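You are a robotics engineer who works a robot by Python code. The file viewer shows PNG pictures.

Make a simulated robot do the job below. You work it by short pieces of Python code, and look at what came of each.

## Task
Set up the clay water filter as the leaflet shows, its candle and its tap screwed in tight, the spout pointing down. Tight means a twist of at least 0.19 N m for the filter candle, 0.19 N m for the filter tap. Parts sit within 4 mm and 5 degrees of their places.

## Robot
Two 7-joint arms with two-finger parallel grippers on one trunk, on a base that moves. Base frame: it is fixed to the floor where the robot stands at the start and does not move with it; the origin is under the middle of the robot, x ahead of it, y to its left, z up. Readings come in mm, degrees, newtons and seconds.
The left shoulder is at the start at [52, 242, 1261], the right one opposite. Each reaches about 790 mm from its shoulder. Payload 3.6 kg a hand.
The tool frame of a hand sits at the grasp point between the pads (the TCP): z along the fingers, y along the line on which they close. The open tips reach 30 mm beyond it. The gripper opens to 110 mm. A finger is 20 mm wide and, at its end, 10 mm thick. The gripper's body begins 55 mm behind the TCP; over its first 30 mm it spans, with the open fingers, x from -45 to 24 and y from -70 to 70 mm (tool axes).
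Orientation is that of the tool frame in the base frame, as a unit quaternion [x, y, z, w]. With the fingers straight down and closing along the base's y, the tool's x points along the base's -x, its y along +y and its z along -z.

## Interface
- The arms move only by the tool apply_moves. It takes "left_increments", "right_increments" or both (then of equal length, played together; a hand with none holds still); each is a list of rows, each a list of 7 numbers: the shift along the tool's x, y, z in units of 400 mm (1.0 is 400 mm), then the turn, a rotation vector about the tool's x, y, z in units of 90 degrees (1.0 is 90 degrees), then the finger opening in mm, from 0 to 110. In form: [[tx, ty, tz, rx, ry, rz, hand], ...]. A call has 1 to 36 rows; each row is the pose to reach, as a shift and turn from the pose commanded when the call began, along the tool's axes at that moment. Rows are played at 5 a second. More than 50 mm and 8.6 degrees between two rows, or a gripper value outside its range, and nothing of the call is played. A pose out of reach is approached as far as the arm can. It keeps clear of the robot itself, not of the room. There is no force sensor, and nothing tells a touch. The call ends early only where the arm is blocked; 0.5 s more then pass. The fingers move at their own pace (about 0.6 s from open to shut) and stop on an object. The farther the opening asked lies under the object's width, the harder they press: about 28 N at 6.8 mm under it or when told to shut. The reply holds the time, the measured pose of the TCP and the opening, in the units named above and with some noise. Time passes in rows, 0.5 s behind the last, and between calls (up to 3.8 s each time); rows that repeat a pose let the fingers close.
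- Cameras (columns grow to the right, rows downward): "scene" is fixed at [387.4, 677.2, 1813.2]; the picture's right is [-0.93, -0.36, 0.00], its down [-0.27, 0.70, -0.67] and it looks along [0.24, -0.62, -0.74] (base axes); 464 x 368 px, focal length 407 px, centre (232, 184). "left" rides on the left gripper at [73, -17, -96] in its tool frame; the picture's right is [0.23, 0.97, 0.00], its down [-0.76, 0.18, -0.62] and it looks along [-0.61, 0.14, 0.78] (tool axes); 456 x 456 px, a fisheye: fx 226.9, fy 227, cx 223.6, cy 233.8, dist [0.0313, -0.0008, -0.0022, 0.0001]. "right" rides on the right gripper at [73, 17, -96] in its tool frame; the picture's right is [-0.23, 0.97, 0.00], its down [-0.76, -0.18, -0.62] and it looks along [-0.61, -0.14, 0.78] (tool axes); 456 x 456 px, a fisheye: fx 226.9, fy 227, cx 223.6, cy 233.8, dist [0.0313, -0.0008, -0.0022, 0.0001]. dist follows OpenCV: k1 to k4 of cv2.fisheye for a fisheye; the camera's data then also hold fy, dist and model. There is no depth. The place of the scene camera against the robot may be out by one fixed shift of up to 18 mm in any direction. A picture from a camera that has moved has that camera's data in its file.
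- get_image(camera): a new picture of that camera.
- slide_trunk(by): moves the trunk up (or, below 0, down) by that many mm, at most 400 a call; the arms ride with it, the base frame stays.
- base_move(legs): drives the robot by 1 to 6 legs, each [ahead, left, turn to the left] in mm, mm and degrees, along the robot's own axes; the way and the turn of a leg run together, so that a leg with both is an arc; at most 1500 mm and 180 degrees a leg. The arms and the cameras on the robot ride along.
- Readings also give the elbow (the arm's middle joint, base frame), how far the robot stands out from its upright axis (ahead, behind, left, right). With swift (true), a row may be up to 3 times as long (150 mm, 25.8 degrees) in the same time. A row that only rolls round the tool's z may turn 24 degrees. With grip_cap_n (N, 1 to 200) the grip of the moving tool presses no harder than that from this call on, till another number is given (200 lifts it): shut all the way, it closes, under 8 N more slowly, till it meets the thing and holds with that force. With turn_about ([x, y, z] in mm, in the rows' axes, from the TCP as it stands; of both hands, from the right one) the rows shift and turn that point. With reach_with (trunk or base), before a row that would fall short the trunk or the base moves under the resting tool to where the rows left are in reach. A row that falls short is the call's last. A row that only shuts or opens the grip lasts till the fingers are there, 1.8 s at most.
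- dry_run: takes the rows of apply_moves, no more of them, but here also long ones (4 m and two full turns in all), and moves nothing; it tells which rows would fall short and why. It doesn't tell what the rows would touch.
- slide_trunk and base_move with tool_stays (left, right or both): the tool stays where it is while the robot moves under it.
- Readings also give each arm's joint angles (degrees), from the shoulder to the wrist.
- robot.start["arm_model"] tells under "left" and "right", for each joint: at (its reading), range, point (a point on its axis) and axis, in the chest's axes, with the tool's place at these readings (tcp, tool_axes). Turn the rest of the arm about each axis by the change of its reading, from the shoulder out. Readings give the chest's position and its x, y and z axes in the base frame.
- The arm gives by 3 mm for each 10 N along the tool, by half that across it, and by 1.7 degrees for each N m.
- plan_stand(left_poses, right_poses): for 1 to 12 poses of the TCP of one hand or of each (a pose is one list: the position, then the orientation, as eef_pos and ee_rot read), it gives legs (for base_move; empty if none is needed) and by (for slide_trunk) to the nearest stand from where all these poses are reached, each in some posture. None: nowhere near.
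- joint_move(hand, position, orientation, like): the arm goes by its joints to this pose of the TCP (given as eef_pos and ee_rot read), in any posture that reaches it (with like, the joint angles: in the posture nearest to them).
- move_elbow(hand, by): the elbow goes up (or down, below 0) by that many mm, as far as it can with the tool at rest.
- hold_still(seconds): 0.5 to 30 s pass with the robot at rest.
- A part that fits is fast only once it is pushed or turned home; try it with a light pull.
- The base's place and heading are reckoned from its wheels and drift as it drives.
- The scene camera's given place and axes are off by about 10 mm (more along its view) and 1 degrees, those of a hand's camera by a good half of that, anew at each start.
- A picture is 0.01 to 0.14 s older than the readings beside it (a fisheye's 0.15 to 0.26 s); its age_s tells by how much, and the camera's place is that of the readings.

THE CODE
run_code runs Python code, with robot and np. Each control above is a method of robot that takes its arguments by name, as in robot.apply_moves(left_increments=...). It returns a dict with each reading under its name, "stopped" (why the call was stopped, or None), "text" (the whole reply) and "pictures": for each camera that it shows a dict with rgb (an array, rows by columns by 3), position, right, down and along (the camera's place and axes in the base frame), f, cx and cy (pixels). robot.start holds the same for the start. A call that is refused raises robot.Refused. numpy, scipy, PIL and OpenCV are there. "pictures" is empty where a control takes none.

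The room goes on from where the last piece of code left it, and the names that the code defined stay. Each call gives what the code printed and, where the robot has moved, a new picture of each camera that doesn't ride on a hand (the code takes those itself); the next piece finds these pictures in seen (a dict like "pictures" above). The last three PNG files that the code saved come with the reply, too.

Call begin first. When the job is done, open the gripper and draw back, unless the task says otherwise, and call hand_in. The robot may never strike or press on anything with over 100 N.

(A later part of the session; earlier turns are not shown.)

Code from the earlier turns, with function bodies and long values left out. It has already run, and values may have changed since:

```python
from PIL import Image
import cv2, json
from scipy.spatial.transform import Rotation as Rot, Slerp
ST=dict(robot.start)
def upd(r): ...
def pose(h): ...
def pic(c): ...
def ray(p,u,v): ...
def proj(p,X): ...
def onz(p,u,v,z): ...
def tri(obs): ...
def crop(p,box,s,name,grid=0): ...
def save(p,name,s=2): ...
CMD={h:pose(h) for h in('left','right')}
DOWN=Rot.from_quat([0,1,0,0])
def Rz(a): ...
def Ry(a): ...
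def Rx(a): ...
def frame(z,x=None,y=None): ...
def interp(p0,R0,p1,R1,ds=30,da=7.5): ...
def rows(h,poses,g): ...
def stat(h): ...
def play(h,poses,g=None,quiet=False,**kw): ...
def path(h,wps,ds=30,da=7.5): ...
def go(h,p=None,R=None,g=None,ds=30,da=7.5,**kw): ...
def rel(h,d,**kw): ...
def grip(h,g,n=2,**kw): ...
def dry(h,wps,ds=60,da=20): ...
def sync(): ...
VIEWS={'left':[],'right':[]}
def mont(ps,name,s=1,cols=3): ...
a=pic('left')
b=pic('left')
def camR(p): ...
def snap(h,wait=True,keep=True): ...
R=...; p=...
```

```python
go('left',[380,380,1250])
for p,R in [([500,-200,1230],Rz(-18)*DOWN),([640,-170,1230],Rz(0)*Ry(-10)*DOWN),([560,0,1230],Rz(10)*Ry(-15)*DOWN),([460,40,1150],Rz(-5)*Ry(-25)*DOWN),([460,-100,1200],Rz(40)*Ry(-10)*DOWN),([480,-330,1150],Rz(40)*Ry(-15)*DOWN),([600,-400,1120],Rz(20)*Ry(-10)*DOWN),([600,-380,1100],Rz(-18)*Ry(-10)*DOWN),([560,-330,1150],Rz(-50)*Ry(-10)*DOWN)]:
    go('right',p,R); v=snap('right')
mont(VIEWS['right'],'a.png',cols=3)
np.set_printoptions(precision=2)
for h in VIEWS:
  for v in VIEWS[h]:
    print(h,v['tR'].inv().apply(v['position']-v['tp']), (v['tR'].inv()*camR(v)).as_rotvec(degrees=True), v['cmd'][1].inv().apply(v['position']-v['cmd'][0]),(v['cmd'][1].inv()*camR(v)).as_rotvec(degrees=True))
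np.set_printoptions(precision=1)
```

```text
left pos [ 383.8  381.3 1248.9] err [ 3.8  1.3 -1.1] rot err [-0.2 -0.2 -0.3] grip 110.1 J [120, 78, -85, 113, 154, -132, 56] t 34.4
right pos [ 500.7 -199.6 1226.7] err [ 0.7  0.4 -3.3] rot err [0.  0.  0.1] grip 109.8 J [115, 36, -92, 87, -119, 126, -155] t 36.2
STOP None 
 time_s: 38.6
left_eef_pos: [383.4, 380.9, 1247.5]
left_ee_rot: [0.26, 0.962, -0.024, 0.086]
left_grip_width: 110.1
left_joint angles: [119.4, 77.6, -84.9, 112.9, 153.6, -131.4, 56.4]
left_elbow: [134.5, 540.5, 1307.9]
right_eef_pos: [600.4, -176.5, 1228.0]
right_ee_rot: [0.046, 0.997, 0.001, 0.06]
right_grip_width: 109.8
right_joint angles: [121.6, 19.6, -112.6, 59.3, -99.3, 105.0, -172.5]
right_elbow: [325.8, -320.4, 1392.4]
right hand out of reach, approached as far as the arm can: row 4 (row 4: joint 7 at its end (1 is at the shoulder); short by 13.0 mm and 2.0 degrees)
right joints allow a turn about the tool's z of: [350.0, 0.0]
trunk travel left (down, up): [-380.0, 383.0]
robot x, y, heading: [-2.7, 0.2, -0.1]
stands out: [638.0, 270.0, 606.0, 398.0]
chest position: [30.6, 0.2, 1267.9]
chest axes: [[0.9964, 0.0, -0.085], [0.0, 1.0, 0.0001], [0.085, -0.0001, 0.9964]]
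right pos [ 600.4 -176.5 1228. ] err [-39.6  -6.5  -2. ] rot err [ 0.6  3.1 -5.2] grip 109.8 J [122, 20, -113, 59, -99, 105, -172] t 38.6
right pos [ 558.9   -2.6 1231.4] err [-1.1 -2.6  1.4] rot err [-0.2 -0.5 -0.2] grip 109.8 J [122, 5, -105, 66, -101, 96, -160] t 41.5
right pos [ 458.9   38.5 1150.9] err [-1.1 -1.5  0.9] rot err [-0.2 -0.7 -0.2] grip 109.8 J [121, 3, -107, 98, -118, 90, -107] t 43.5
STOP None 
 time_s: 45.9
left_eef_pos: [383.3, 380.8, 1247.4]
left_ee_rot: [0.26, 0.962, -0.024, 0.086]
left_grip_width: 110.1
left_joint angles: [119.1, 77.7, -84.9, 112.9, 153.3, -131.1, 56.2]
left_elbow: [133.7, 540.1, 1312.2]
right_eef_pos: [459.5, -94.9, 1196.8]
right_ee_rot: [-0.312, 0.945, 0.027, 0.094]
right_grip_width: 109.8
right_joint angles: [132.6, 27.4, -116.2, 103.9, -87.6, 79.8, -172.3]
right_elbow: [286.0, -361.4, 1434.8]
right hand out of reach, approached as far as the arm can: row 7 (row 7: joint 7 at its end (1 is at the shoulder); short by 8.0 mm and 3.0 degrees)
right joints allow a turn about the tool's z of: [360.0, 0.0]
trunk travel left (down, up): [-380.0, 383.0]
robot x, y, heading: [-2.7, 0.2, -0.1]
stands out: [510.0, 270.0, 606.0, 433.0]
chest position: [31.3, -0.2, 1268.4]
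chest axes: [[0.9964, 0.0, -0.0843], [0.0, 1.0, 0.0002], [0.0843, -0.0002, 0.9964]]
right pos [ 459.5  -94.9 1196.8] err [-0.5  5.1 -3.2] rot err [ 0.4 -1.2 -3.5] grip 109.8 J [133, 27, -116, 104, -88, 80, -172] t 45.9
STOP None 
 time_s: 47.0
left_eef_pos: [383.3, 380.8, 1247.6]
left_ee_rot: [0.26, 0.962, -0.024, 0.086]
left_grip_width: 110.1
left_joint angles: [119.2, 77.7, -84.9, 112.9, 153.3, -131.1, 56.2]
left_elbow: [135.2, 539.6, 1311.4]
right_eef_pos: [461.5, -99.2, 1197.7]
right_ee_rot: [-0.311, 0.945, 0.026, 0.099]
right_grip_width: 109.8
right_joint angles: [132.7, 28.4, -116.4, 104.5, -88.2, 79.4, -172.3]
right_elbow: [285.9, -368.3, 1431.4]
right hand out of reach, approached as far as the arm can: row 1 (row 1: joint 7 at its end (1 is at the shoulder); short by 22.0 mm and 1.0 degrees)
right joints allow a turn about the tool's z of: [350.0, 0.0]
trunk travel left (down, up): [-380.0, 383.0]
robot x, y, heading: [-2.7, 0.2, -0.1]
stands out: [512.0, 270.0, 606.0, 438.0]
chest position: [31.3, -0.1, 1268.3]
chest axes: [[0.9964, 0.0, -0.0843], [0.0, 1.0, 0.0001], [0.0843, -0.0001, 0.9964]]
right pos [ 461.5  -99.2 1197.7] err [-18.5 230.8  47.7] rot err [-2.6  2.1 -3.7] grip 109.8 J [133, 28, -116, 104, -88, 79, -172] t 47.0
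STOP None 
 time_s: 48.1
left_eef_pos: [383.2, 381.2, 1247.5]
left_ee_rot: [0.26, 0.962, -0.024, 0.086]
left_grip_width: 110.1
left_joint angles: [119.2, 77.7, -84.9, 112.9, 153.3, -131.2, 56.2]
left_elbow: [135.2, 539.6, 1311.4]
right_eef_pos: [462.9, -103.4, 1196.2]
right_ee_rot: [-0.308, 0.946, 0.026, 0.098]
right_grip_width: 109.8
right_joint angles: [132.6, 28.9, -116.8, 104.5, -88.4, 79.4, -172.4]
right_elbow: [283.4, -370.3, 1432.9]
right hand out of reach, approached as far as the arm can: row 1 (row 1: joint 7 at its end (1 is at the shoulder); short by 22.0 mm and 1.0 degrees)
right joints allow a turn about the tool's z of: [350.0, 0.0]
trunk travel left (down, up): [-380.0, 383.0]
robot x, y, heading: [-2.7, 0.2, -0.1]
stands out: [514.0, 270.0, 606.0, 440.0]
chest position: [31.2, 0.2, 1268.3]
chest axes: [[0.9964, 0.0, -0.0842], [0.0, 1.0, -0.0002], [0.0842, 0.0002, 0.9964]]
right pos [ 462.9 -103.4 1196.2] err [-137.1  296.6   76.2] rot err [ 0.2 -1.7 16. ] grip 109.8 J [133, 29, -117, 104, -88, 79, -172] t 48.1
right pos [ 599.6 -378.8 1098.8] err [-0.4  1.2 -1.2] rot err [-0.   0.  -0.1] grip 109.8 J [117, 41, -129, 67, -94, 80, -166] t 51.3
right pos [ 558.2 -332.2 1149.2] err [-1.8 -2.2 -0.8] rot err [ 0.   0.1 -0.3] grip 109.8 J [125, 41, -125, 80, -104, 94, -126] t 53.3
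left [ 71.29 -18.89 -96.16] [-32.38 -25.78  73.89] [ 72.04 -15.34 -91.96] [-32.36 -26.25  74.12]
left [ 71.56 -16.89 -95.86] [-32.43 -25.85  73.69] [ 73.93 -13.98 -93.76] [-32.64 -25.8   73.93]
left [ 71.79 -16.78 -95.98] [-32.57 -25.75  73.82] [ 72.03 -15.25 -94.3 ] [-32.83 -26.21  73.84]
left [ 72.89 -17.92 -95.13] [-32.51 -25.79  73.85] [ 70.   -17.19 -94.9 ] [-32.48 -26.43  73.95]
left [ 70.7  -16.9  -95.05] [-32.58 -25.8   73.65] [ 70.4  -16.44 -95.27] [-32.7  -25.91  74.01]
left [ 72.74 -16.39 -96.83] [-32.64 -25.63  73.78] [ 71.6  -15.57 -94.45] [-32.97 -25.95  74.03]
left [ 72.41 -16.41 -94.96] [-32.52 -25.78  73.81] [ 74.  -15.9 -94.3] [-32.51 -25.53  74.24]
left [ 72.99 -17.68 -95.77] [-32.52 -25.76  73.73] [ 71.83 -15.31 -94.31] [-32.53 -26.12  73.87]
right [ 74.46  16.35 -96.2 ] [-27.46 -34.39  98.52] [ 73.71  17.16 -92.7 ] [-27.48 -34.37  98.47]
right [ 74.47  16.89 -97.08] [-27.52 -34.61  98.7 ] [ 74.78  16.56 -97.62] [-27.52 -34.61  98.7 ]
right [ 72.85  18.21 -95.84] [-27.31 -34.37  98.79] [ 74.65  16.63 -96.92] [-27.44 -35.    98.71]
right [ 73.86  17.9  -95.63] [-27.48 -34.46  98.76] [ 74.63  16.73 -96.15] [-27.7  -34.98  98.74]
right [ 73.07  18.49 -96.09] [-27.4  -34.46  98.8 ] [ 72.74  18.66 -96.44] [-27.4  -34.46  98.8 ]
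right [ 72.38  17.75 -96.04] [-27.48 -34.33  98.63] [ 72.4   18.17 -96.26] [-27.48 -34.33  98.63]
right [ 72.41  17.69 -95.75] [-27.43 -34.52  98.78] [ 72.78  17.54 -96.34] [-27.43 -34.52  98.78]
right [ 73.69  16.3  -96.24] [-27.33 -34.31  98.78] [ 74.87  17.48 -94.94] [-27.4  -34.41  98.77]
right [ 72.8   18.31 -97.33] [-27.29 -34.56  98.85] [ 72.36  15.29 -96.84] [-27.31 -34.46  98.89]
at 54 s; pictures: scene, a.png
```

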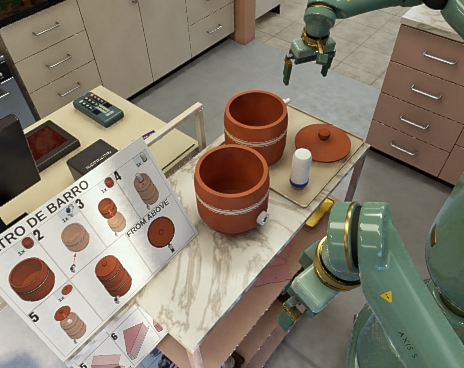

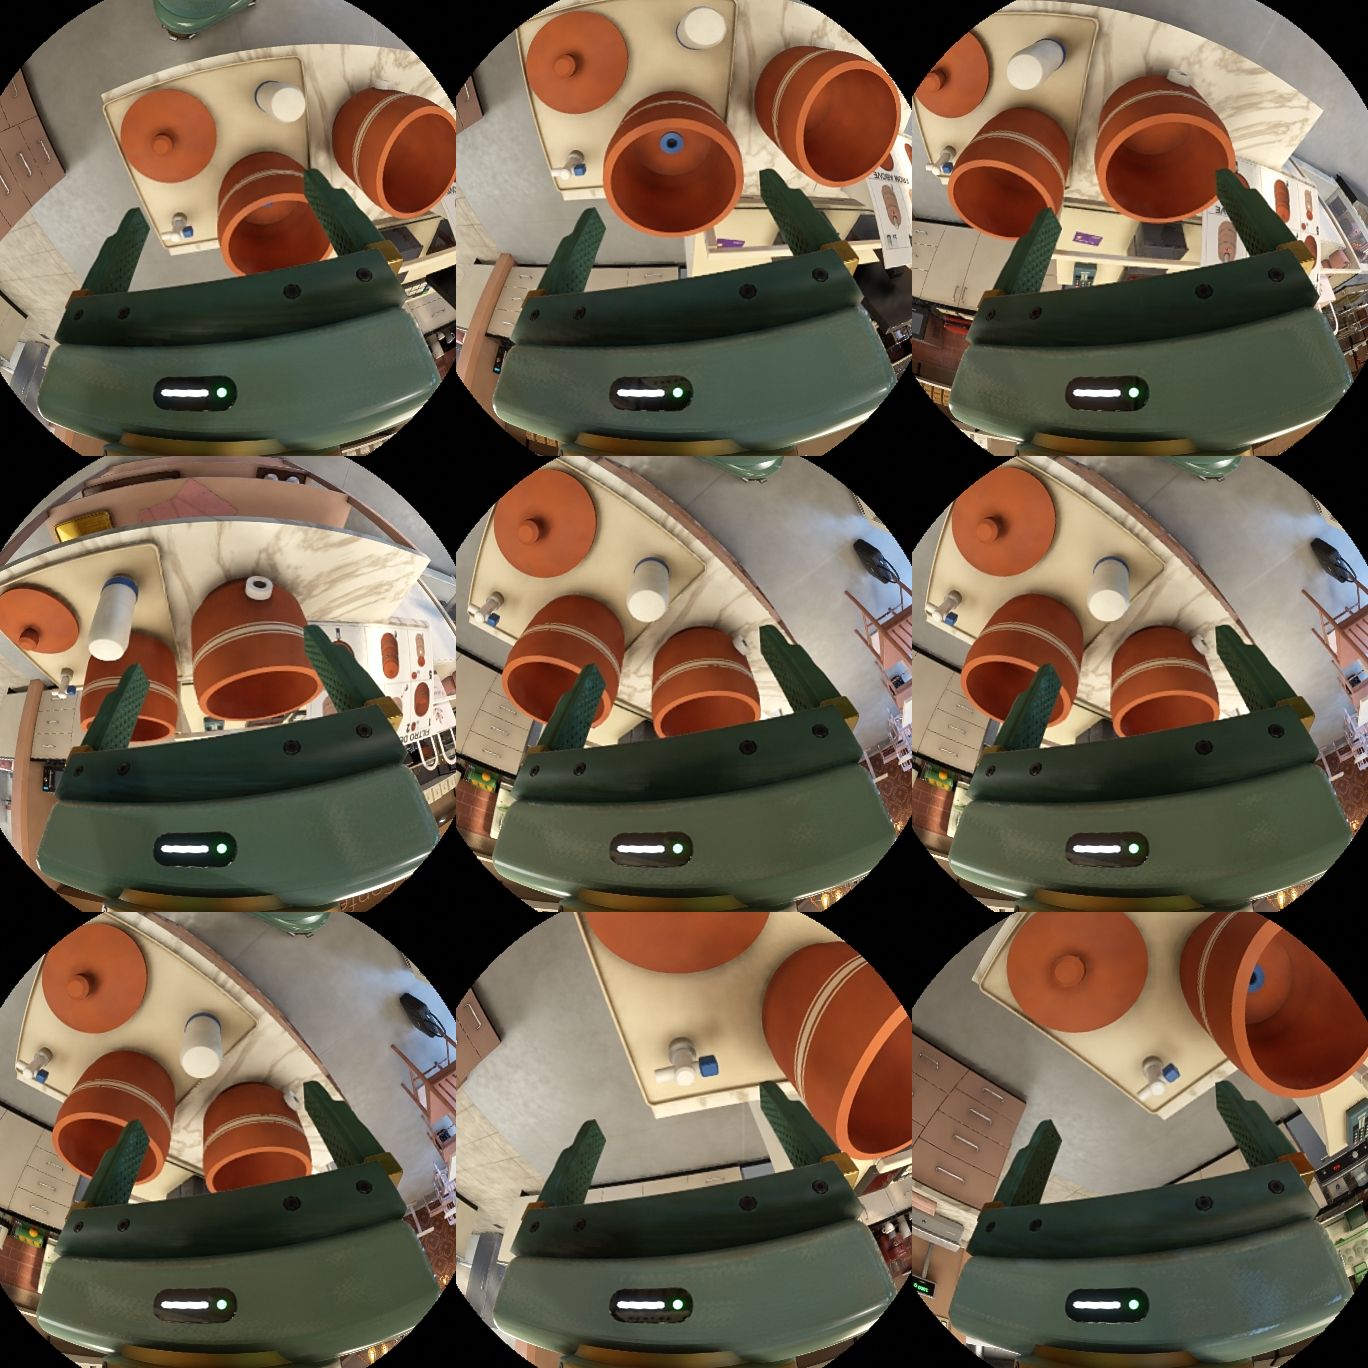

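```python
_play=play
class Stop(Exception): pass
def play(h,poses,g=None,quiet=False,ok=False,**kw):
    r=_play(h,poses,g,quiet,**kw)
    if (r['stopped'] or 'short' in r['text']) and not ok: raise Stop(r['stopped'])
    return r
from scipy.optimize import least_squares
def gmask(h):
    m=np.zeros((456,456),np.uint8); cv2.circle(m,(224,234),250,255,-1)
    if h=='left': poly=[(0,300),(35,250),(75,215),(122,168),(148,168),(145,215),(125,252),(300,278),(290,220),(300,202),(325,215),(372,285),(456,330),(456,456),(0,456)]
    else: poly=[(0,340),(60,288),(100,235),(132,202),(155,225),(135,285),(335,245),(300,200),(298,163),(325,165),(405,238),(456,320),(456,456),(0,456)]
    cv2.fillPoly(m,[np.array(poly)],0); return cv2.erode(m,np.ones((7,7),np.uint8))
def rays(p,uv):
    uv=np.atleast_2d(uv).astype(float)
    x=(uv[:,0]-p['cx'])/p['f']; y=(uv[:,1]-p['cy'])/p.get('fy',p['f'])
    if p.get('model')=='fisheye':
        td=np.hypot(x,y); k=p['dist']; t=td.copy()
        for _ in range(10):
            t=t-(t*(1+k[0]*t**2+k[1]*t**4+k[2]*t**6+k[3]*t**8)-td)/(1+3*k[0]*t**2+5*k[1]*t**4+7*k[2]*t**6+9*k[3]*t**8)
        s=np.sin(t)/np.maximum(td,1e-9); return np.c_[x*s,y*s,np.cos(t)]
    d=np.c_[x,y,np.ones_like(x)]; return d/np.linalg.norm(d,axis=1)[:,None]
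sift=cv2.SIFT_create(contrastThreshold=0.015)
def feats(v):
    g=cv2.cvtColor(v['rgb'],cv2.COLOR_RGB2GRAY); g=cv2.resize(g,None,fx=2,fy=2,interpolation=cv2.INTER_CUBIC)
    m=cv2.resize(gmask(v['hand']),None,fx=2,fy=2,interpolation=cv2.INTER_NEAREST)
    kp,de=sift.detectAndCompute(g,m)
    v['uv']=(np.array([k.pt for k in kp])-0.25+0.5)/2-0.5; de=np.sqrt(de/de.sum(1,keepdims=True)); v['de']=de.astype(np.float32); v['rc']=rays(v,v['uv'])
ALL=VIEWS['left']+[v for i,v in enumerate(VIEWS['right']) if i not in(5,6)]
for v in ALL: feats(v)
bf=cv2.BFMatcher()
def matchall(ALL):
  M=[]
  for i,a in enumerate(ALL):
    for j,b in enumerate(ALL):
        if j<=i: continue
        t=b['position']-a['position']
        if np.linalg.norm(t)<30: continue
        ms=[m for m,n in bf.knnMatch(a['de'],b['de'],k=2) if m.distance<0.75*n.distance]
        if not ms: continue
        ia=np.array([m.queryIdx for m in ms]);ib=np.array([m.trainIdx for m in ms])
        da=camR(a).apply(a['rc'][ia]);db=camR(b).apply(b['rc'][ib])
        n=np.cross(t/np.linalg.norm(t),da); n/=np.linalg.norm(n,axis=1)[:,None]
        e=np.abs((n*db).sum(1)); k=e<0.04
        if k.sum()>=5: M.append((i,j,ia[k],ib[k]))
  return M
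M=matchall(ALL)
print([len(v['uv']) for v in ALL]); print([(i,j,len(a)) for i,j,a,b in M])
def resid(x,ALL,M):
    ps=[]
    for v in ALL:
        c=x[:6] if v['hand']=='left' else x[6:12]
        R=camR(v); ps.append((v['position']+R.apply(c[:3]),R*Rot.from_rotvec(c[3:],degrees=True)))
    out=[]
    for i,j,ia,ib in M:
        t=ps[j][0]-ps[i][0]; t/=np.linalg.norm(t)
        da=ps[i][1].apply(ALL[i]['rc'][ia]);db=ps[j][1].apply(ALL[j]['rc'][ib])
        na=np.cross(t,da);nb=np.cross(t,db)
        out.append(227*(na*db).sum(1)/np.sqrt((na**2).sum(1)+(nb**2).sum(1)))
    return np.concatenate(out+[x[[0,1,2,6,7,8]]/10])
x=np.zeros(12); r0=resid(x,ALL,M)
for fs in (2,0.7,0.3):
    s=least_squares(resid,x,args=(ALL,M),loss='cauchy',f_scale=fs); x=s.x
    print(np.round(x,2).tolist(),np.median(np.abs(r0)),np.median(np.abs(s.fun)))
print(np.sqrt(np.diag(np.linalg.inv(s.jac.T@s.jac))).round(2).tolist())
```

```text
[2309, 2486, 1337, 1703, 2357, 2288, 2422, 1962, 1495, 1249, 1705, 1926, 1706, 777, 1349]
[(0, 1, 82), (0, 2, 83), (0, 3, 51), (0, 4, 143), (0, 5, 72), (0, 6, 59), (0, 7, 116), (0, 8, 16), (0, 9, 15), (0, 10, 77), (0, 11, 241), (0, 12, 12), (1, 2, 72), (1, 3, 40), (1, 4, 73), (1, 5, 71), (1, 6, 77), (1, 7, 120), (1, 8, 10), (1, 9, 10), (1, 10, 12), (1, 11, 35), (1, 13, 8), (2, 3, 103), (2, 4, 113), (2, 5, 36), (2, 6, 96), (2, 7, 117), (2, 8, 12), (2, 10, 53), (2, 11, 84), (3, 4, 96), (3, 5, 33), (3, 6, 177), (3, 7, 92), (3, 8, 7), (3, 10, 49), (3, 11, 57), (3, 12, 29), (4, 5, 217), (4, 6, 164), (4, 7, 108), (4, 8, 26), (4, 9, 12), (4, 10, 130), (4, 11, 96), (4, 12, 10), (5, 6, 213), (5, 7, 52), (5, 8, 49), (5, 9, 24), (5, 10, 71), (5, 11, 65), (5, 12, 19), (5, 14, 5), (6, 7, 151), (6, 8, 10), (6, 9, 16), (6, 10, 56), (6, 11, 71), (6, 14, 19), (7, 8, 19), (7, 9, 14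), (7, 10, 58), (7, 11, 89), (7, 12, 12), (7, 13, 19), (8, 9, 70), (8, 10, 37), (8, 11, 19), (8, 12, 35), (8, 13, 90), (8, 14, 39), (9, 10, 19), (9, 11, 33), (9, 12, 7), (9, 13, 48), (9, 14, 29), (10, 11, 93), (10, 12, 15), (10, 14, 6), (11, 12, 8), (12, 13, 8), (13, 14, 27)]
[1.37, 4.11, -8.04, -0.13, -0.06, 0.46, 0.32, 5.48, -1.84, -0.31, 0.16, 0.81] 0.9481629111337313 0.2837572912368373
[1.25, 3.71, -8.27, -0.18, -0.03, 0.47, 0.02, 4.99, -1.86, -0.35, 0.2, 0.84] 0.9481629111337313 0.2722644329650717
[1.17, 3.45, -8.09, -0.19, 0.01, 0.44, -0.17, 4.46, -1.51, -0.38, 0.25, 0.82] 0.9481629111337313 0.26589963284995577
[0.47, 0.52, 0.42, 0.05, 0.06, 0.05, 0.84, 0.89, 0.75, 0.11, 0.08, 0.08]
at 54 s; pictures: none, as the robot has not moved
```

```python
CAL={'left':x[:6].copy(),'right':x[6:].copy()}
NOM={}
def nomcalc():
    for h in VIEWS:
        NOM[h]=(np.mean([v['tR'].inv().apply(v['position']-v['tp']) for v in VIEWS[h]],0), Rot.concatenate([v['tR'].inv()*camR(v) for v in VIEWS[h]]).mean())
nomcalc(); print({h:(NOM[h][0].round(2).tolist(),NOM[h][1].as_rotvec(degrees=True).round(2).tolist()) for h in NOM})
def C(v,c=None):
    if 'hand' not in v: return v
    c=CAL[v['hand']] if c is None else c
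    R=camR(v); q=dict(v); q['position']=v['position']+R.apply(c[:3]); m=(R*Rot.from_rotvec(c[3:],degrees=True)).as_matrix()
    q['right'],q['down'],q['along']=m.T; del q['hand']; return q
def toolpose(v):
    t,Rn=NOM[v['hand']]; R=camR(v)*Rn.inv(); return v['position']-R.apply(t),R
def T(v,c=None):
    # camera in its tool frame
    q=dict(v); t,Rn=NOM[v['hand']]; q['position']=t; q['right'],q['down'],q['along']=Rn.as_matrix().T; return C(q,c)
from PIL import ImageDraw
def overlay(p,curves,box=None,s=3,name=None,pts=False):
    if box is None: box=(0,0,p['rgb'].shape[1],p['rgb'].shape[0])
    im=Image.fromarray(p['rgb']).crop(box); im=im.resize((im.width*s,im.height*s),Image.BICUBIC); d=ImageDraw.Draw(im)
    cols=['cyan','lime','yellow','magenta','red','blue']
    for i,c in enumerate(curves):
        uv=(proj(p,np.array(c,float))-np.array(box[:2])+.5)*s
        if pts or len(uv)==1:
            for u,v in uv: d.ellipse([u-1,v-1,u+1,v+1],fill=cols[i%6])
        else: d.line([tuple(a) for a in uv],fill=cols[i%6])
    if name: im.save(name)
    return np.array(im)
def fing(w): 
    return [[[ -10,s*w/2,-30],[-10,s*w/2,30],[10,s*w/2,30],[10,s*w/2,-30],[10,s*w/2,30],[10,s*(w/2+10),30],[10,s*(w/2+10),0]] for s in(1,-1)]
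a=overlay(T(VIEWS['left'][3]),fing(110),(30,150,430,330),3)
b=overlay(T(VIEWS['right'][7]),fing(110),(30,150,430,330),3)
Image.fromarray(np.vstack([a,b])).save('a.png')
```

```text
{'left': ([72.05, -17.23, -95.72], [-32.52, -25.77, 73.78]), 'right': ([73.33, 17.54, -96.24], [-27.41, -34.45, 98.73])}
at 54 s; pictures: a.png
```

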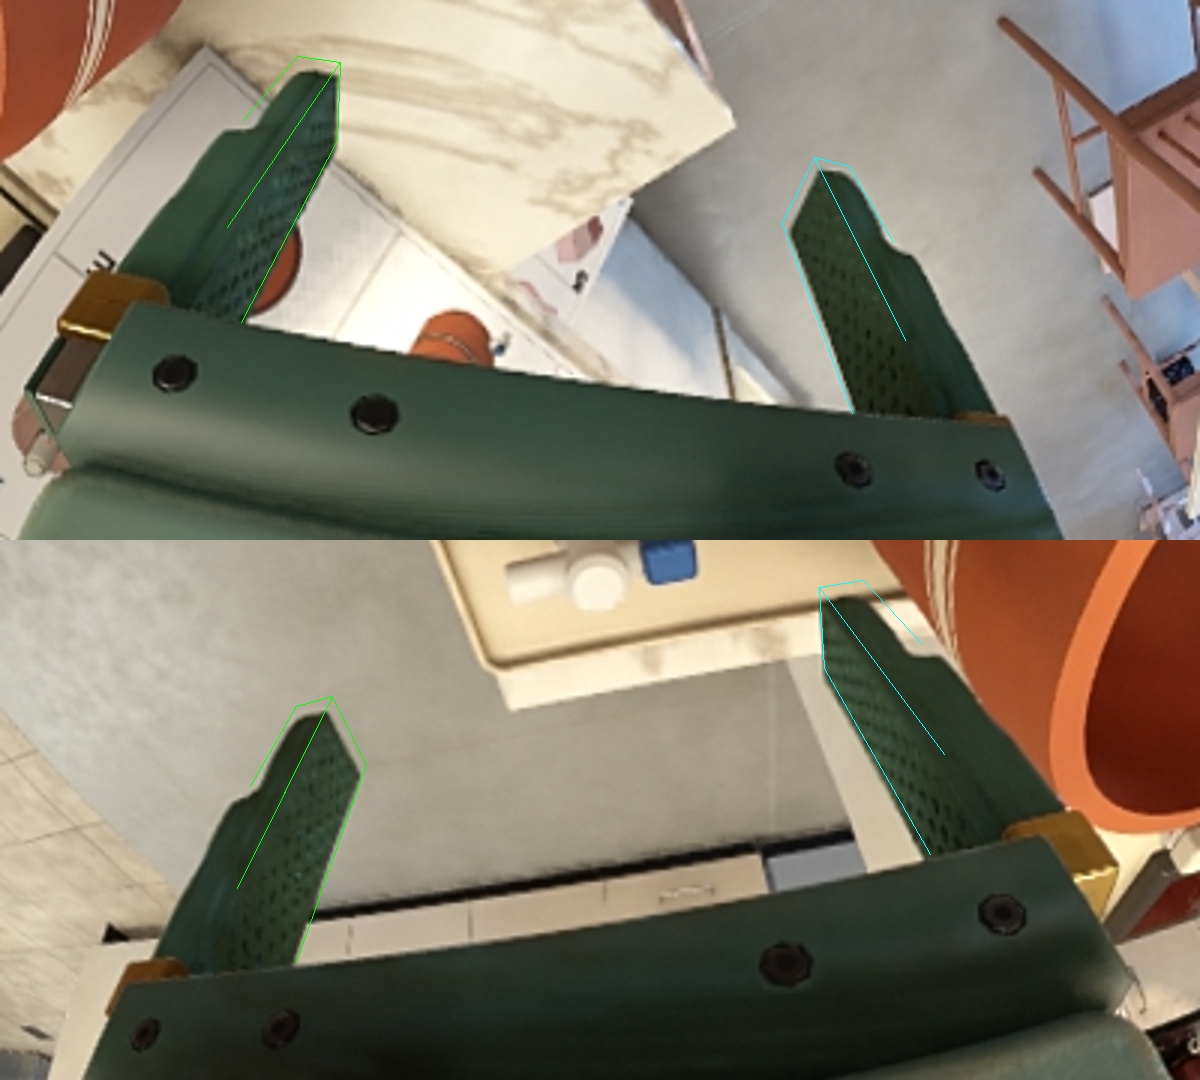

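```python
VL=[C(v) for v in VIEWS['left']]; VR=[C(v) for v in VIEWS['right']]
print('socket',tri([(VL[0],219,160),(VL[1],671-456,192),(VR[3],260,584-456)]))
print('blue ring',tri([(VR[1],672-456,143),(VR[8],1252-912,978-912)]))
print('knob',tri([(VR[0],160,147),(VR[1],566-456,67),(VR[4],530-456,532-456),(VR[8],1069-912,971-912)]))
print('candle top',tri([(VR[0],287,105),(VR[1],705-456,29),(VR[2],1022-912,73),(VR[4],646-456,604-456),(VL[5],1051-912,613-456)]))
print('tap top',tri([(VR[7],685-456,1077-912),(VR[8],1157-912,1089-912),(VR[1],573-456,172)]))
print('table corner',tri([(VL[3],274,647-456),(VL[4],839-456,563-456),(VL[6],299,927-912),(VR[3],431,557-456),(VL[2],1260-912,181)]))
ims=[]
for v,b in[(VR[7],(190,110,280,200)),(VR[8],(200,120,290,210)),(VR[4],(0,105,90,195)),(VR[1],(70,120,160,210)),(VL[0],(175,115,265,205)),(VL[1],(170,145,260,235))]:
    crop(v,b,5,'t.png',10); ims.append(np.array(Image.open('t.png')))
mont(ims,'a.png')
```

```text
socket (array([551.5,  80.9, 974.7]), [1.6, 1.3, 1.1])
blue ring (array([ 668.5, -199.4,  947.8]), [0.4, 0.4])
knob (array([ 476.5, -296.6,  969.4]), [4.8, 2.0, 4.2, 2.6])
candle top (array([ 506.2, -108.3, 1040.9]), [1.3, 1.6, 3.7, 1.7, 1.7])
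tap top (array([ 642.7, -392.7,  964. ]), [2.9, 8.3, 6.4])
table corner (array([601.2, 429.5, 918.1]), [3.1, 2.8, 3.0, 3.3, 3.4])
at 54 s; pictures: t.png, a.png
```

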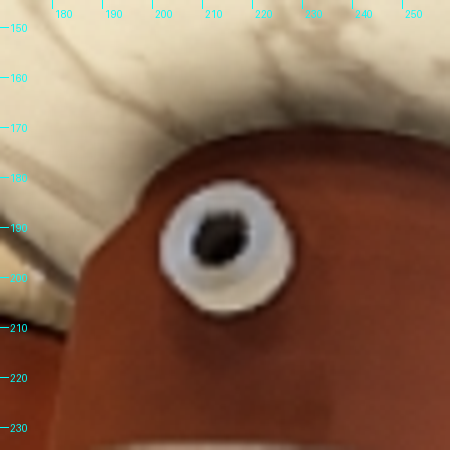

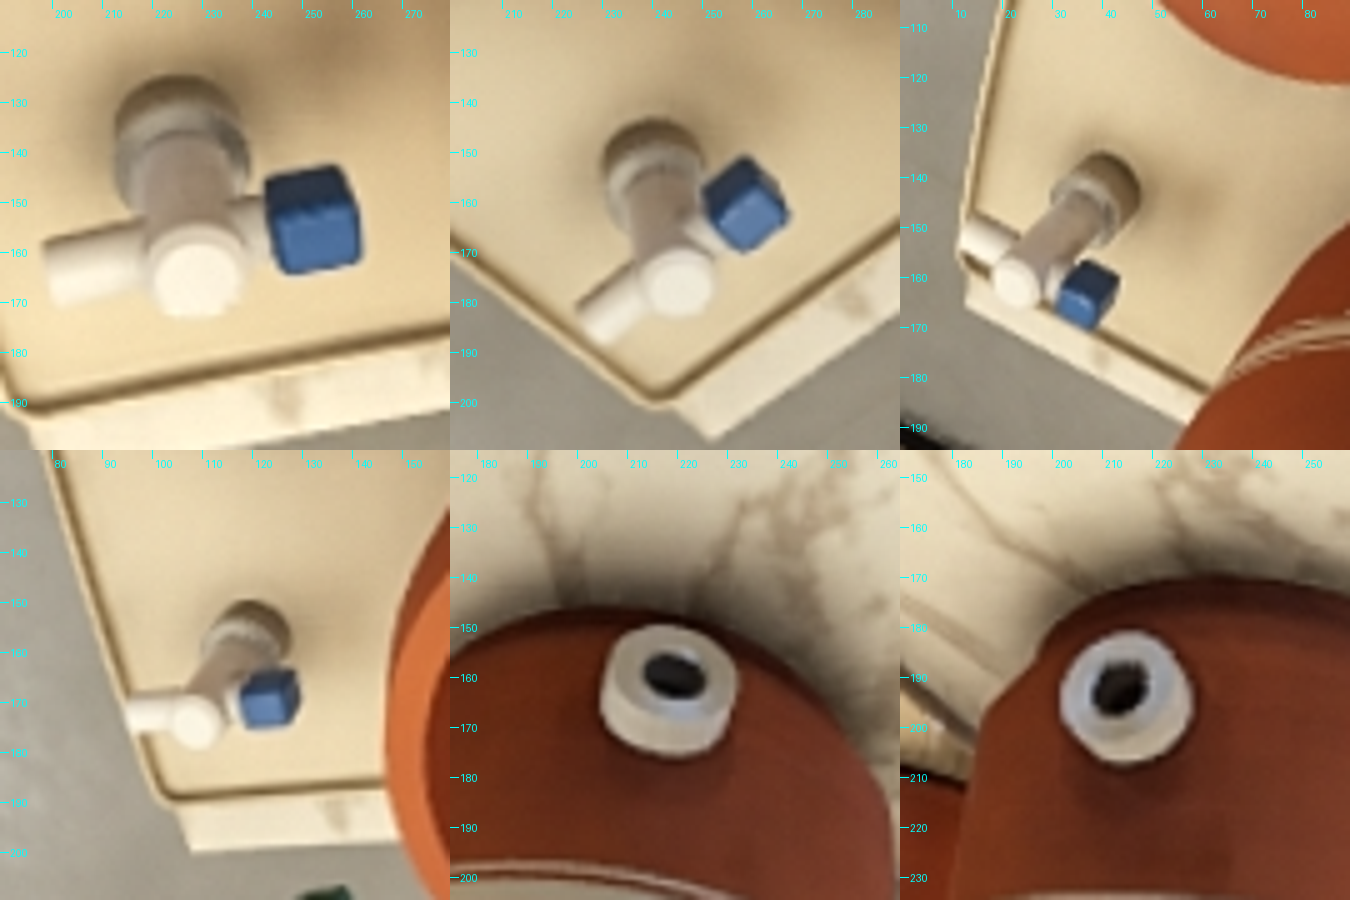

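```python
print('tap top',tri([(VR[7],229,165.5),(VR[8],245.5,166.5),(VR[4],22.5,161.5),(VR[1],109,173.5)]))
print('spout end',tri([(VR[7],199,164),(VR[8],227,184),(VR[4],12,151),(VR[1],95,172.5)]))
print('blue top',tri([(VR[7],252.5,157),(VR[8],259,162.5),(VR[4],36,165.5),(VR[1],122,170)]))
dry('right',[([600,-375,1040],Rz(-18)*Ry(-25)*DOWN)])
```

```text
tap top (array([ 626.9, -380. ,  991.7]), [5.0, 8.8, 1.3, 2.9])
spout end (array([ 616.8, -411.3,  983.1]), [0.3, 2.0, 1.6, 1.6])
blue top (array([ 637.8, -361.1,  983.2]), [1.0, 2.2, 3.2, 1.3])
3 rows: every row is in reach
at 54 s; pictures: scene
```

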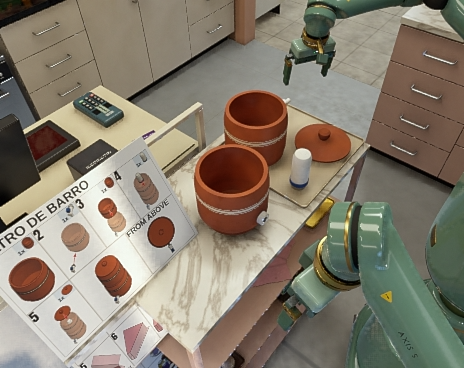

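```python
n0=len(VIEWS['right'])
for p,R in [([600,-385,1050],Rz(-18)*Ry(-20)*DOWN),([585,-385,1010],Rz(-18)*Ry(-35)*DOWN),([600,-430,1040],Rz(-10)*Ry(-25)*DOWN),([660,-400,1070],Rz(-25)*DOWN),([620,-370,1090],Rz(-80)*DOWN)]:
    go('right',p,R); v=snap('right')
mont(VIEWS['right'][n0:],'a.png')
ims=[]
for v in VIEWS['right'][n0:]:
    u,w=proj(C(v),[630,-383,965])[0].astype(int); b=(u-56,w-56,u+56,w+56)
    crop(v,b,4,'t.png',10); ims.append(np.array(Image.open('t.png')))
mont(ims,'b.png')
```

```text
right pos [ 598.5 -386.2 1050. ] err [-1.5 -1.2  0. ] rot err [ 0.1  0.3 -0.2] grip 109.8 J [111, 48, -124, 78, -108, 67, -149] t 55.2
right pos [ 583.4 -386.  1011.3] err [-1.6 -1.   1.3] rot err [ 0.1 -0.  -0.2] grip 109.8 J [106, 55, -124, 94, -138, 57, -120] t 56.7
right pos [ 598.9 -432.4 1041.3] err [-1.1 -2.4  1.3] rot err [ 0.2  0.2 -0.2] grip 109.8 J [109, 54, -123, 78, -108, 59, -159] t 58.0
STOP None 
 time_s: 59.5
left_eef_pos: [383.9, 380.8, 1247.8]
left_ee_rot: [0.26, 0.962, -0.024, 0.086]
left_grip_width: 110.1
left_joint angles: [122.0, 77.4, -86.8, 112.5, 154.6, -131.9, 56.8]
left_elbow: [136.3, 543.7, 1307.2]
right_eef_pos: [628.1, -417.6, 1055.0]
right_ee_rot: [0.152, 0.982, -0.01, 0.113]
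right_grip_width: 109.8
right_joint angles: [109.4, 39.2, -128.1, 54.9, -89.1, 72.9, -172.5]
right_elbow: [302.4, -422.8, 1307.3]
right hand out of reach, approached as far as the arm can: row 3 (row 3: joint 7 at its end (1 is at the shoulder); short by 20.0 mm and 8.0 degrees)
right joints allow a turn about the tool's z of: [340.0, 0.0]
trunk travel left (down, up): [-380.0, 383.0]
robot x, y, heading: [-2.6, 0.2, -0.1]
stands out: [662.0, 270.0, 605.0, 496.0]
chest position: [32.6, -0.6, 1263.8]
chest axes: [[0.9961, -0.0001, -0.0883], [0.0001, 1.0, 0.0], [0.0883, -0.0001, 0.9961]]
right pos [ 628.1 -417.6 1055. ] err [-31.9 -17.6 -15. ] rot err [ -3.9 -12.4   7.4] grip 109.8 J [109, 39, -128, 55, -89, 73, -172] t 59.5
Traceback (most recent call last):
  File "code13", line 4, in <module>
    go('right',p,R); v=snap('right')
    ~~^^^^^^^^^^^^^
  File "code3", line 52, in go
    def go(h,p=None,R=None,g=None,ds=30,da=7.5,**kw): return play(h,path(h,[(p,R)],ds,da),g,**kw)
                                                             ~~~~^^^^^^^^^^^^^^^^^^^^^^^^^^^^^^^^
  File "code9", line 6, in play
    if (r['stopped'] or 'short' in r['text']) and not ok: raise Stop(r['stopped'])
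                                                          ^^^^^^^^^^^^^^^^^^^^^^^^
Stop: None
at 59 s; pictures: scene
```

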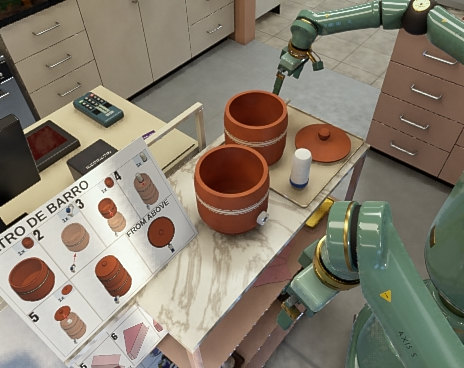

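```python
v=snap('right')
ims=[]
for v in VIEWS['right'][n0:]:
    u,w=proj(C(v),[630,-383,965])[0].astype(int); b=(u-56,w-56,u+56,w+56)
    crop(v,b,6,'t.png',10); ims.append(np.array(Image.open('t.png')))
import os; os.remove('t.png')
mont(ims,'b.png',cols=2)
mont(VIEWS['right'][n0:],'a.png',cols=2)
```

```text
at 60 s; pictures: scene, b.png, a.png
```

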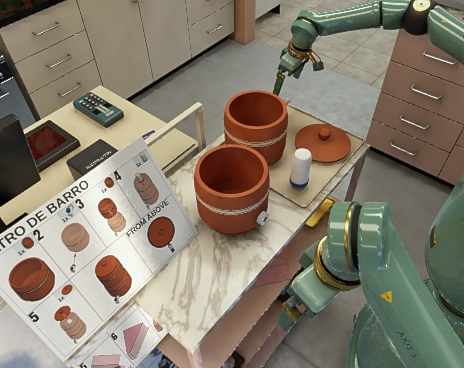

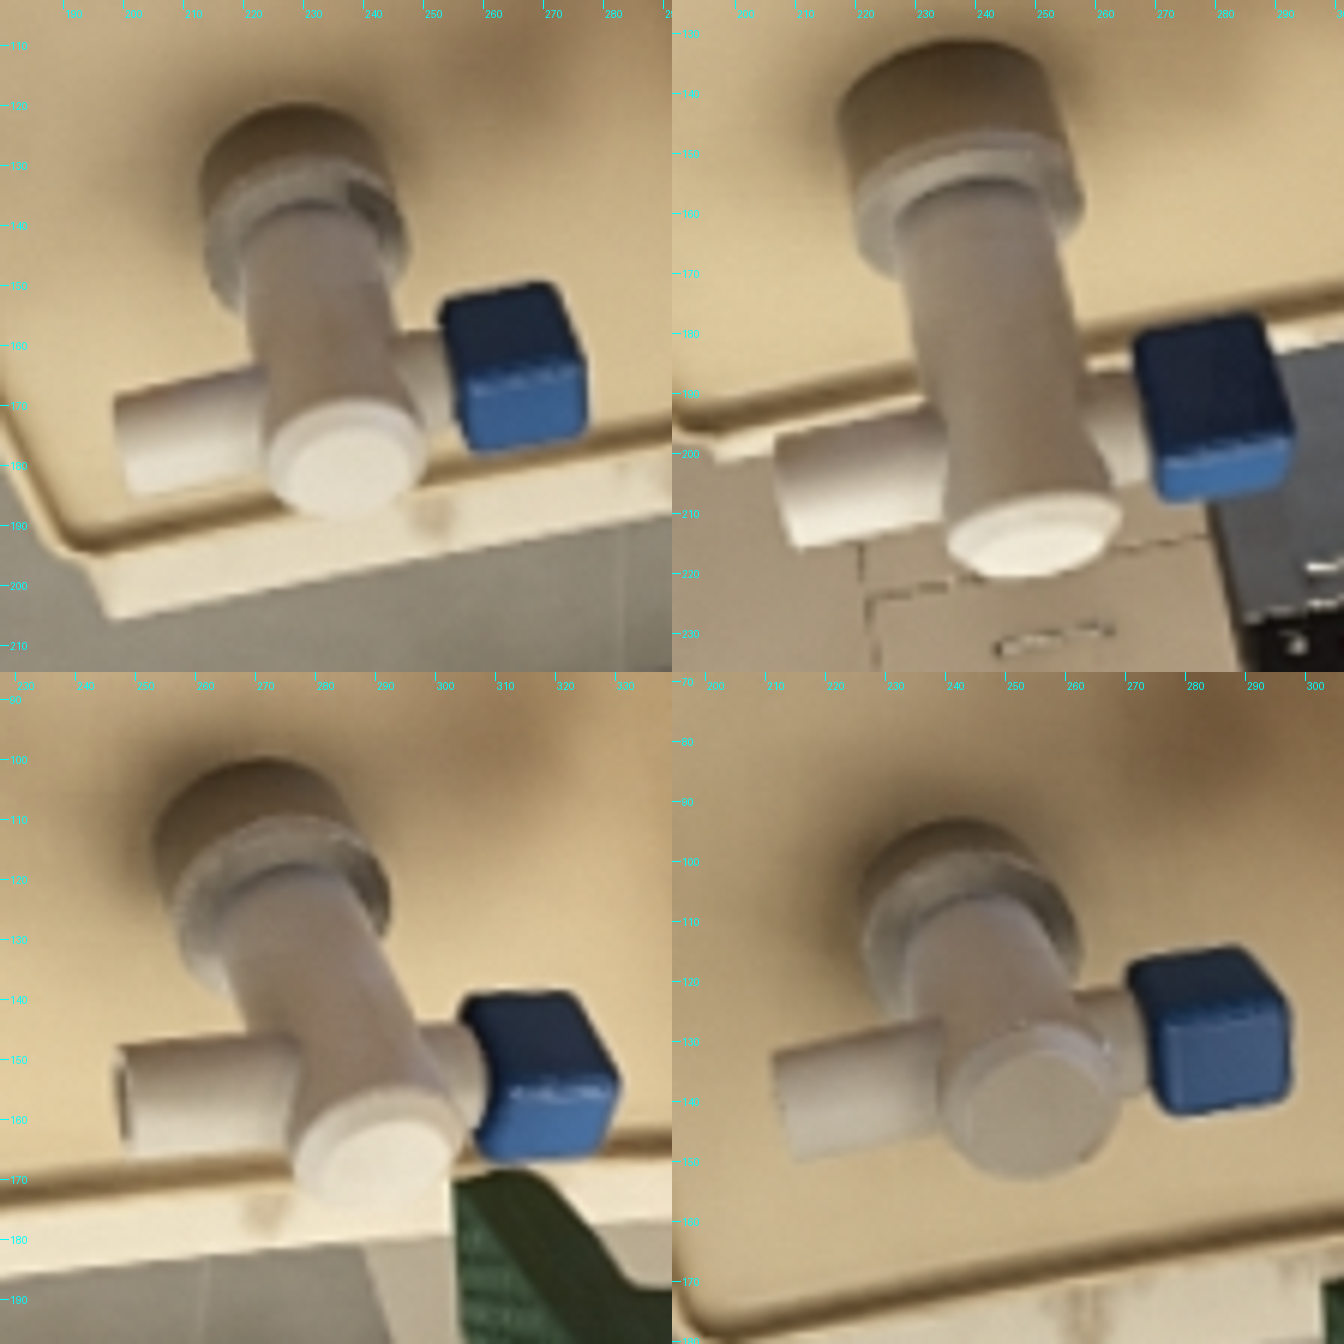

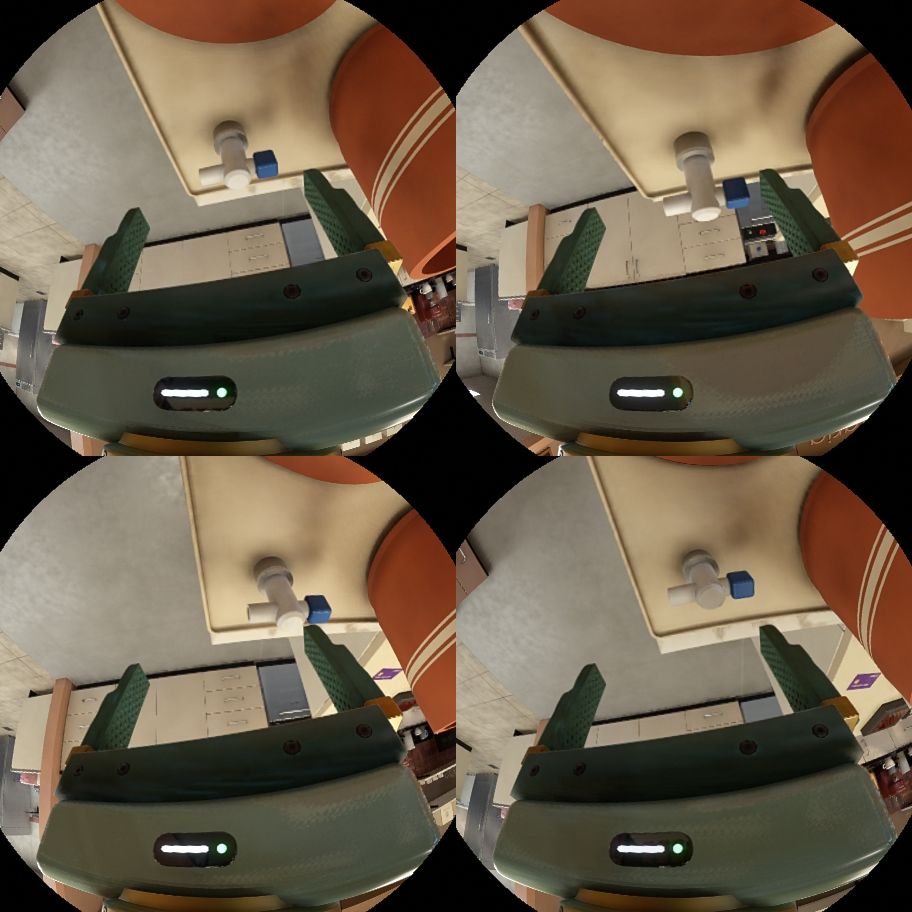

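```python
VR=[C(v) for v in VIEWS['right']]
A=VR[n0:n0+4]
def px(i,x,y):
    o=[(190,65,110,45),(200,735,130,33),(230,15,90,699),(200,705,70,681)][i]
    return (A[i],o[0]+(x-o[1])/6,o[2]+(y-o[3])/6)
print('top',tri([px(0,340,468),px(1,1036,545),px(2,380,1160),px(3,1032,1112)]))
print('spout end',tri([px(0,121,445),px(1,785,492),px(2,124,1103),px(3,783,1107)]))
print('blue top near outer corner',tri([px(0,583,358),px(1,1293,427),px(2,617,1082),px(3,1286,1010)]))
print('blue low near outer corner',tri([px(0,550,283),px(1,1258,315),px(2,573,992),px(3,1243,948)]))
print('blue top far outer corner',tri([px(0,586,435),px(1,1289,482),px(2,601,1153),px(3,1290,1095)]))
print('blue top far inner corner',tri([px(0,472,450),px(1,1163,500),px(2,482,1160),px(3,1168,1114)]))
def circ(c,r,ax=(0,0,1),n=48):
    m=frame(ax,x=[1,0,0.01] if abs(ax[0])<0.8 else [0,0,1]).as_matrix(); t=np.linspace(0,2*np.pi,n+1)
    return np.array(c,float)+r*(np.outer(np.cos(t),m[:,0])+np.outer(np.sin(t),m[:,1]))
def ovs(views,curves,X,half=56,s=6,name='a.png',cols=2,pts=False):
    ims=[]
    for v in views:
        u,w=proj(v,X)[0].astype(int); ims.append(overlay(v,curves,(u-half,w-half,u+half,w+half),s,pts=pts))
    mont(ims,name,cols=cols)
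c=tri([px(0,340,468),px(1,1036,545),px(2,380,1160),px(3,1032,1112)])[0]
ovs(A,[circ(c,8.5),circ(c-[0,0,2],10.5),circ([c[0],c[1],942],15.5),circ([c[0],c[1],925],15.5)],[630,-383,965])
```

```text
top (array([ 628.2, -385.4,  993. ]), [1.4, 0.9, 0.3, 0.8])
spout end (array([ 618.2, -413.3,  979.7]), [1.4, 0.3, 0.3, 0.8])
blue top near outer corner (array([ 635.4, -351.6,  985.6]), [1.3, 0.8, 0.3, 0.6])
blue low near outer corner (array([ 633.2, -351.7,  970.7]), [0.9, 0.7, 0.4, 0.5])
blue top far outer corner (array([ 645.2, -355.5,  988.8]), [0.9, 1.0, 0.2, 0.6])
blue top far inner corner (array([ 640.9, -371.1,  987.4]), [1.2, 0.8, 0.7, 0.5])
at 60 s; pictures: a.png
```

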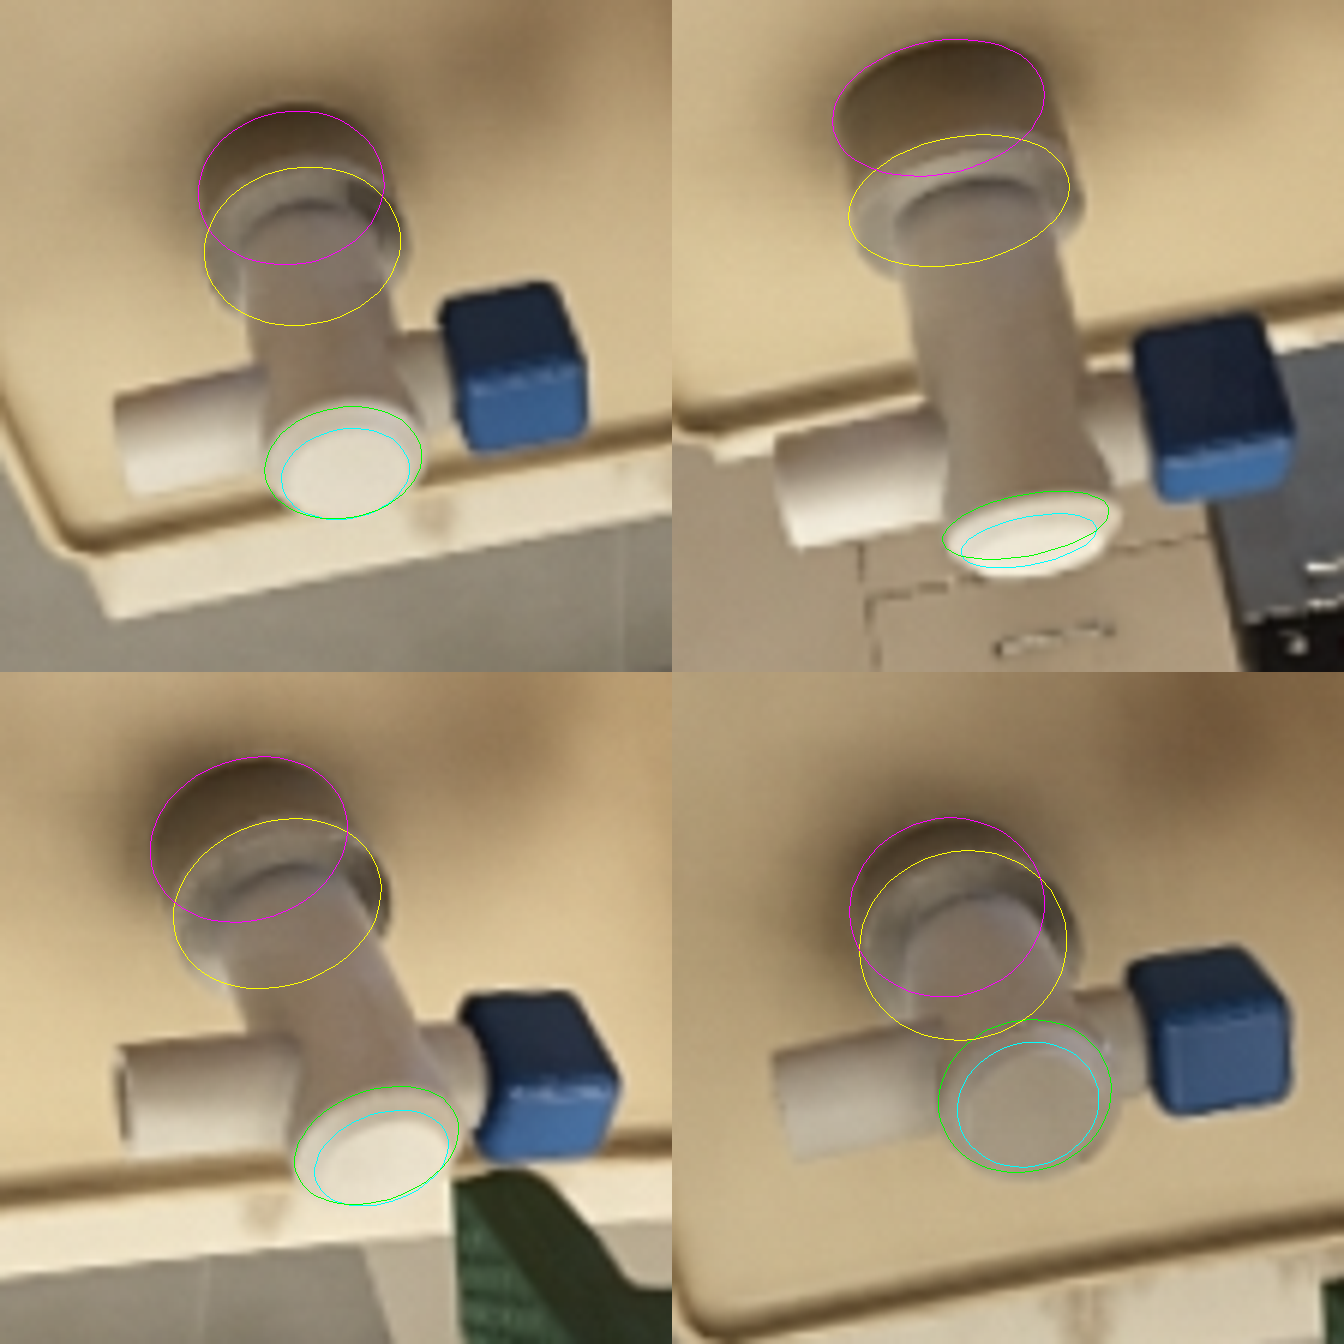

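```python
from scipy.ndimage import map_coordinates, gaussian_filter
GM={h:gmask(h) for h in('left','right')}
def edgefit(views,model,x0,rng=(6,4,2.5,2),thr=4,sign=None,verbose=True,usemask=True,vis=None):
    # model(x, view)-> list of polylines (3D); views raw (with 'hand')
    x=np.array(x0,float); cv=[C(v) if 'hand' in v else v for v in views]
    ims=[gaussian_filter(v['rgb'].astype(float),(0.6,0.6,0)) for v in views]
    for R in rng:
        obs=[]
        for v,c,im in zip(views,cv,ims):
            for k,pl in enumerate(model(x,c)):
                uv=proj(c,pl); t=np.gradient(uv,axis=0); n=np.c_[t[:,1],-t[:,0]]; n/=np.linalg.norm(n,axis=1)[:,None]+1e-9
                s=np.arange(-R-1,R+1.01,0.25); g=uv[:,None,:]+s[None,:,None]*n[:,None,:]
                val=np.stack([map_coordinates(im[...,ch],[g[...,1],g[...,0]],order=1) for ch in range(3)],-1)
                gr=np.linalg.norm(val[:,4:]-val[:,:-4],axis=-1); ss=s[2:-2]
                j=gr.argmax(1); H,W=im.shape[:2]
                ok=(gr.max(1)>thr)&(j>0)&(j<len(ss)-1)&(uv[:,0]>2)&(uv[:,0]<W-3)&(uv[:,1]>2)&(uv[:,1]<H-3)
                if usemask and 'hand' in v: ok&=GM[v['hand']][np.clip(uv[:,1],0,455).astype(int),np.clip(uv[:,0],0,455).astype(int)]>0
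                if vis is not None: ok&=vis(x,c,k,pl)
                obs.append((ok,uv+ss[j][:,None]*n,n))
        def res(x):
            out=[];i=0
            for c in cv:
                for pl in model(x,c):
                    ok,q,n=obs[i];i+=1
                    out.append(((proj(c,pl)-q)*n).sum(1)[ok])
            return np.concatenate(out)
        s=least_squares(res,x,loss='cauchy',f_scale=0.5,x_scale=1.0,diff_step=None); x=s.x
    if verbose: print(np.round(x,2).tolist(),'n',len(s.fun),'med',np.median(np.abs(s.fun)).round(2))
    return x
# initial: lower pot
def init_rim(obs):
    def res(x):
        return np.concatenate([[np.linalg.norm(onz(p,u,v,x[2])[:2]-x[:2])-x[3] for u,v in pts] for p,pts in obs])
    s=least_squares(res,[650,0,1090,90]); print(s.x,s.fun); return s.x
VL=[C(v) for v in VIEWS['left']]
lo=init_rim([(VL[4],[(554-456,625-456),(620-456,579-456),(686-456,635-456),(625-456,683-456)]),(VR[2],[(1097-912,170),(1160-912,113),(1233-912,160),(1168-912,221)]),(VR[1],[(803-456,120),(855-456,60),(900-456,120),(845-456,187)])])
up=init_rim([(VR[1],[(603-456,175),(672-456,115),(743-456,175),(673-456,237)]),(VL[5],[(1040-912,700-456),(1082-912,670-456),(1127-912,700-456),(1085-912,727-456)]),(VR[2],[(948-912,195),(998-912,159),(1056-912,200),(1005-912,239)])])
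rim=lambda x,c:[circ(x[:3],x[3],n=90),circ(x[:3],x[4],n=90)]
vl=[VIEWS['left'][i] for i in(0,4,5,7)]+[VIEWS['right'][i] for i in(0,1,2,3,4)]
LO=edgefit(vl,rim,list(lo)+[lo[3]-10]); UP=edgefit(vl,rim,list(up)+[up[3]-10])
mont([overlay(C(v),rim(LO,0)+rim(UP,0),(0,0,456,300),2) for v in [vl[1],vl[2],vl[5],vl[6]]],'a.png',cols=2,s=0.8)
```

```text
[ 651.4   49.1 1087.4   90.6] [ 1.6  4.1  3.8  0.9  2.5 -0.2 -6.2 -1.2 -6.2  0.  -1.   1.8]
[ 672.4 -202.5 1079.3   93.3] [-4.  -0.1 -2.7 -1.7 -0.2 14.3 -3.7  5.2 -0.5 -6.4 -1.6  1.4]
[650.73, 45.79, 1090.05, 89.34, 78.98] n 961 med 0.47
[667.53, -200.06, 1088.59, 87.1, 76.83] n 651 med 0.47
at 60 s; pictures: a.png
```

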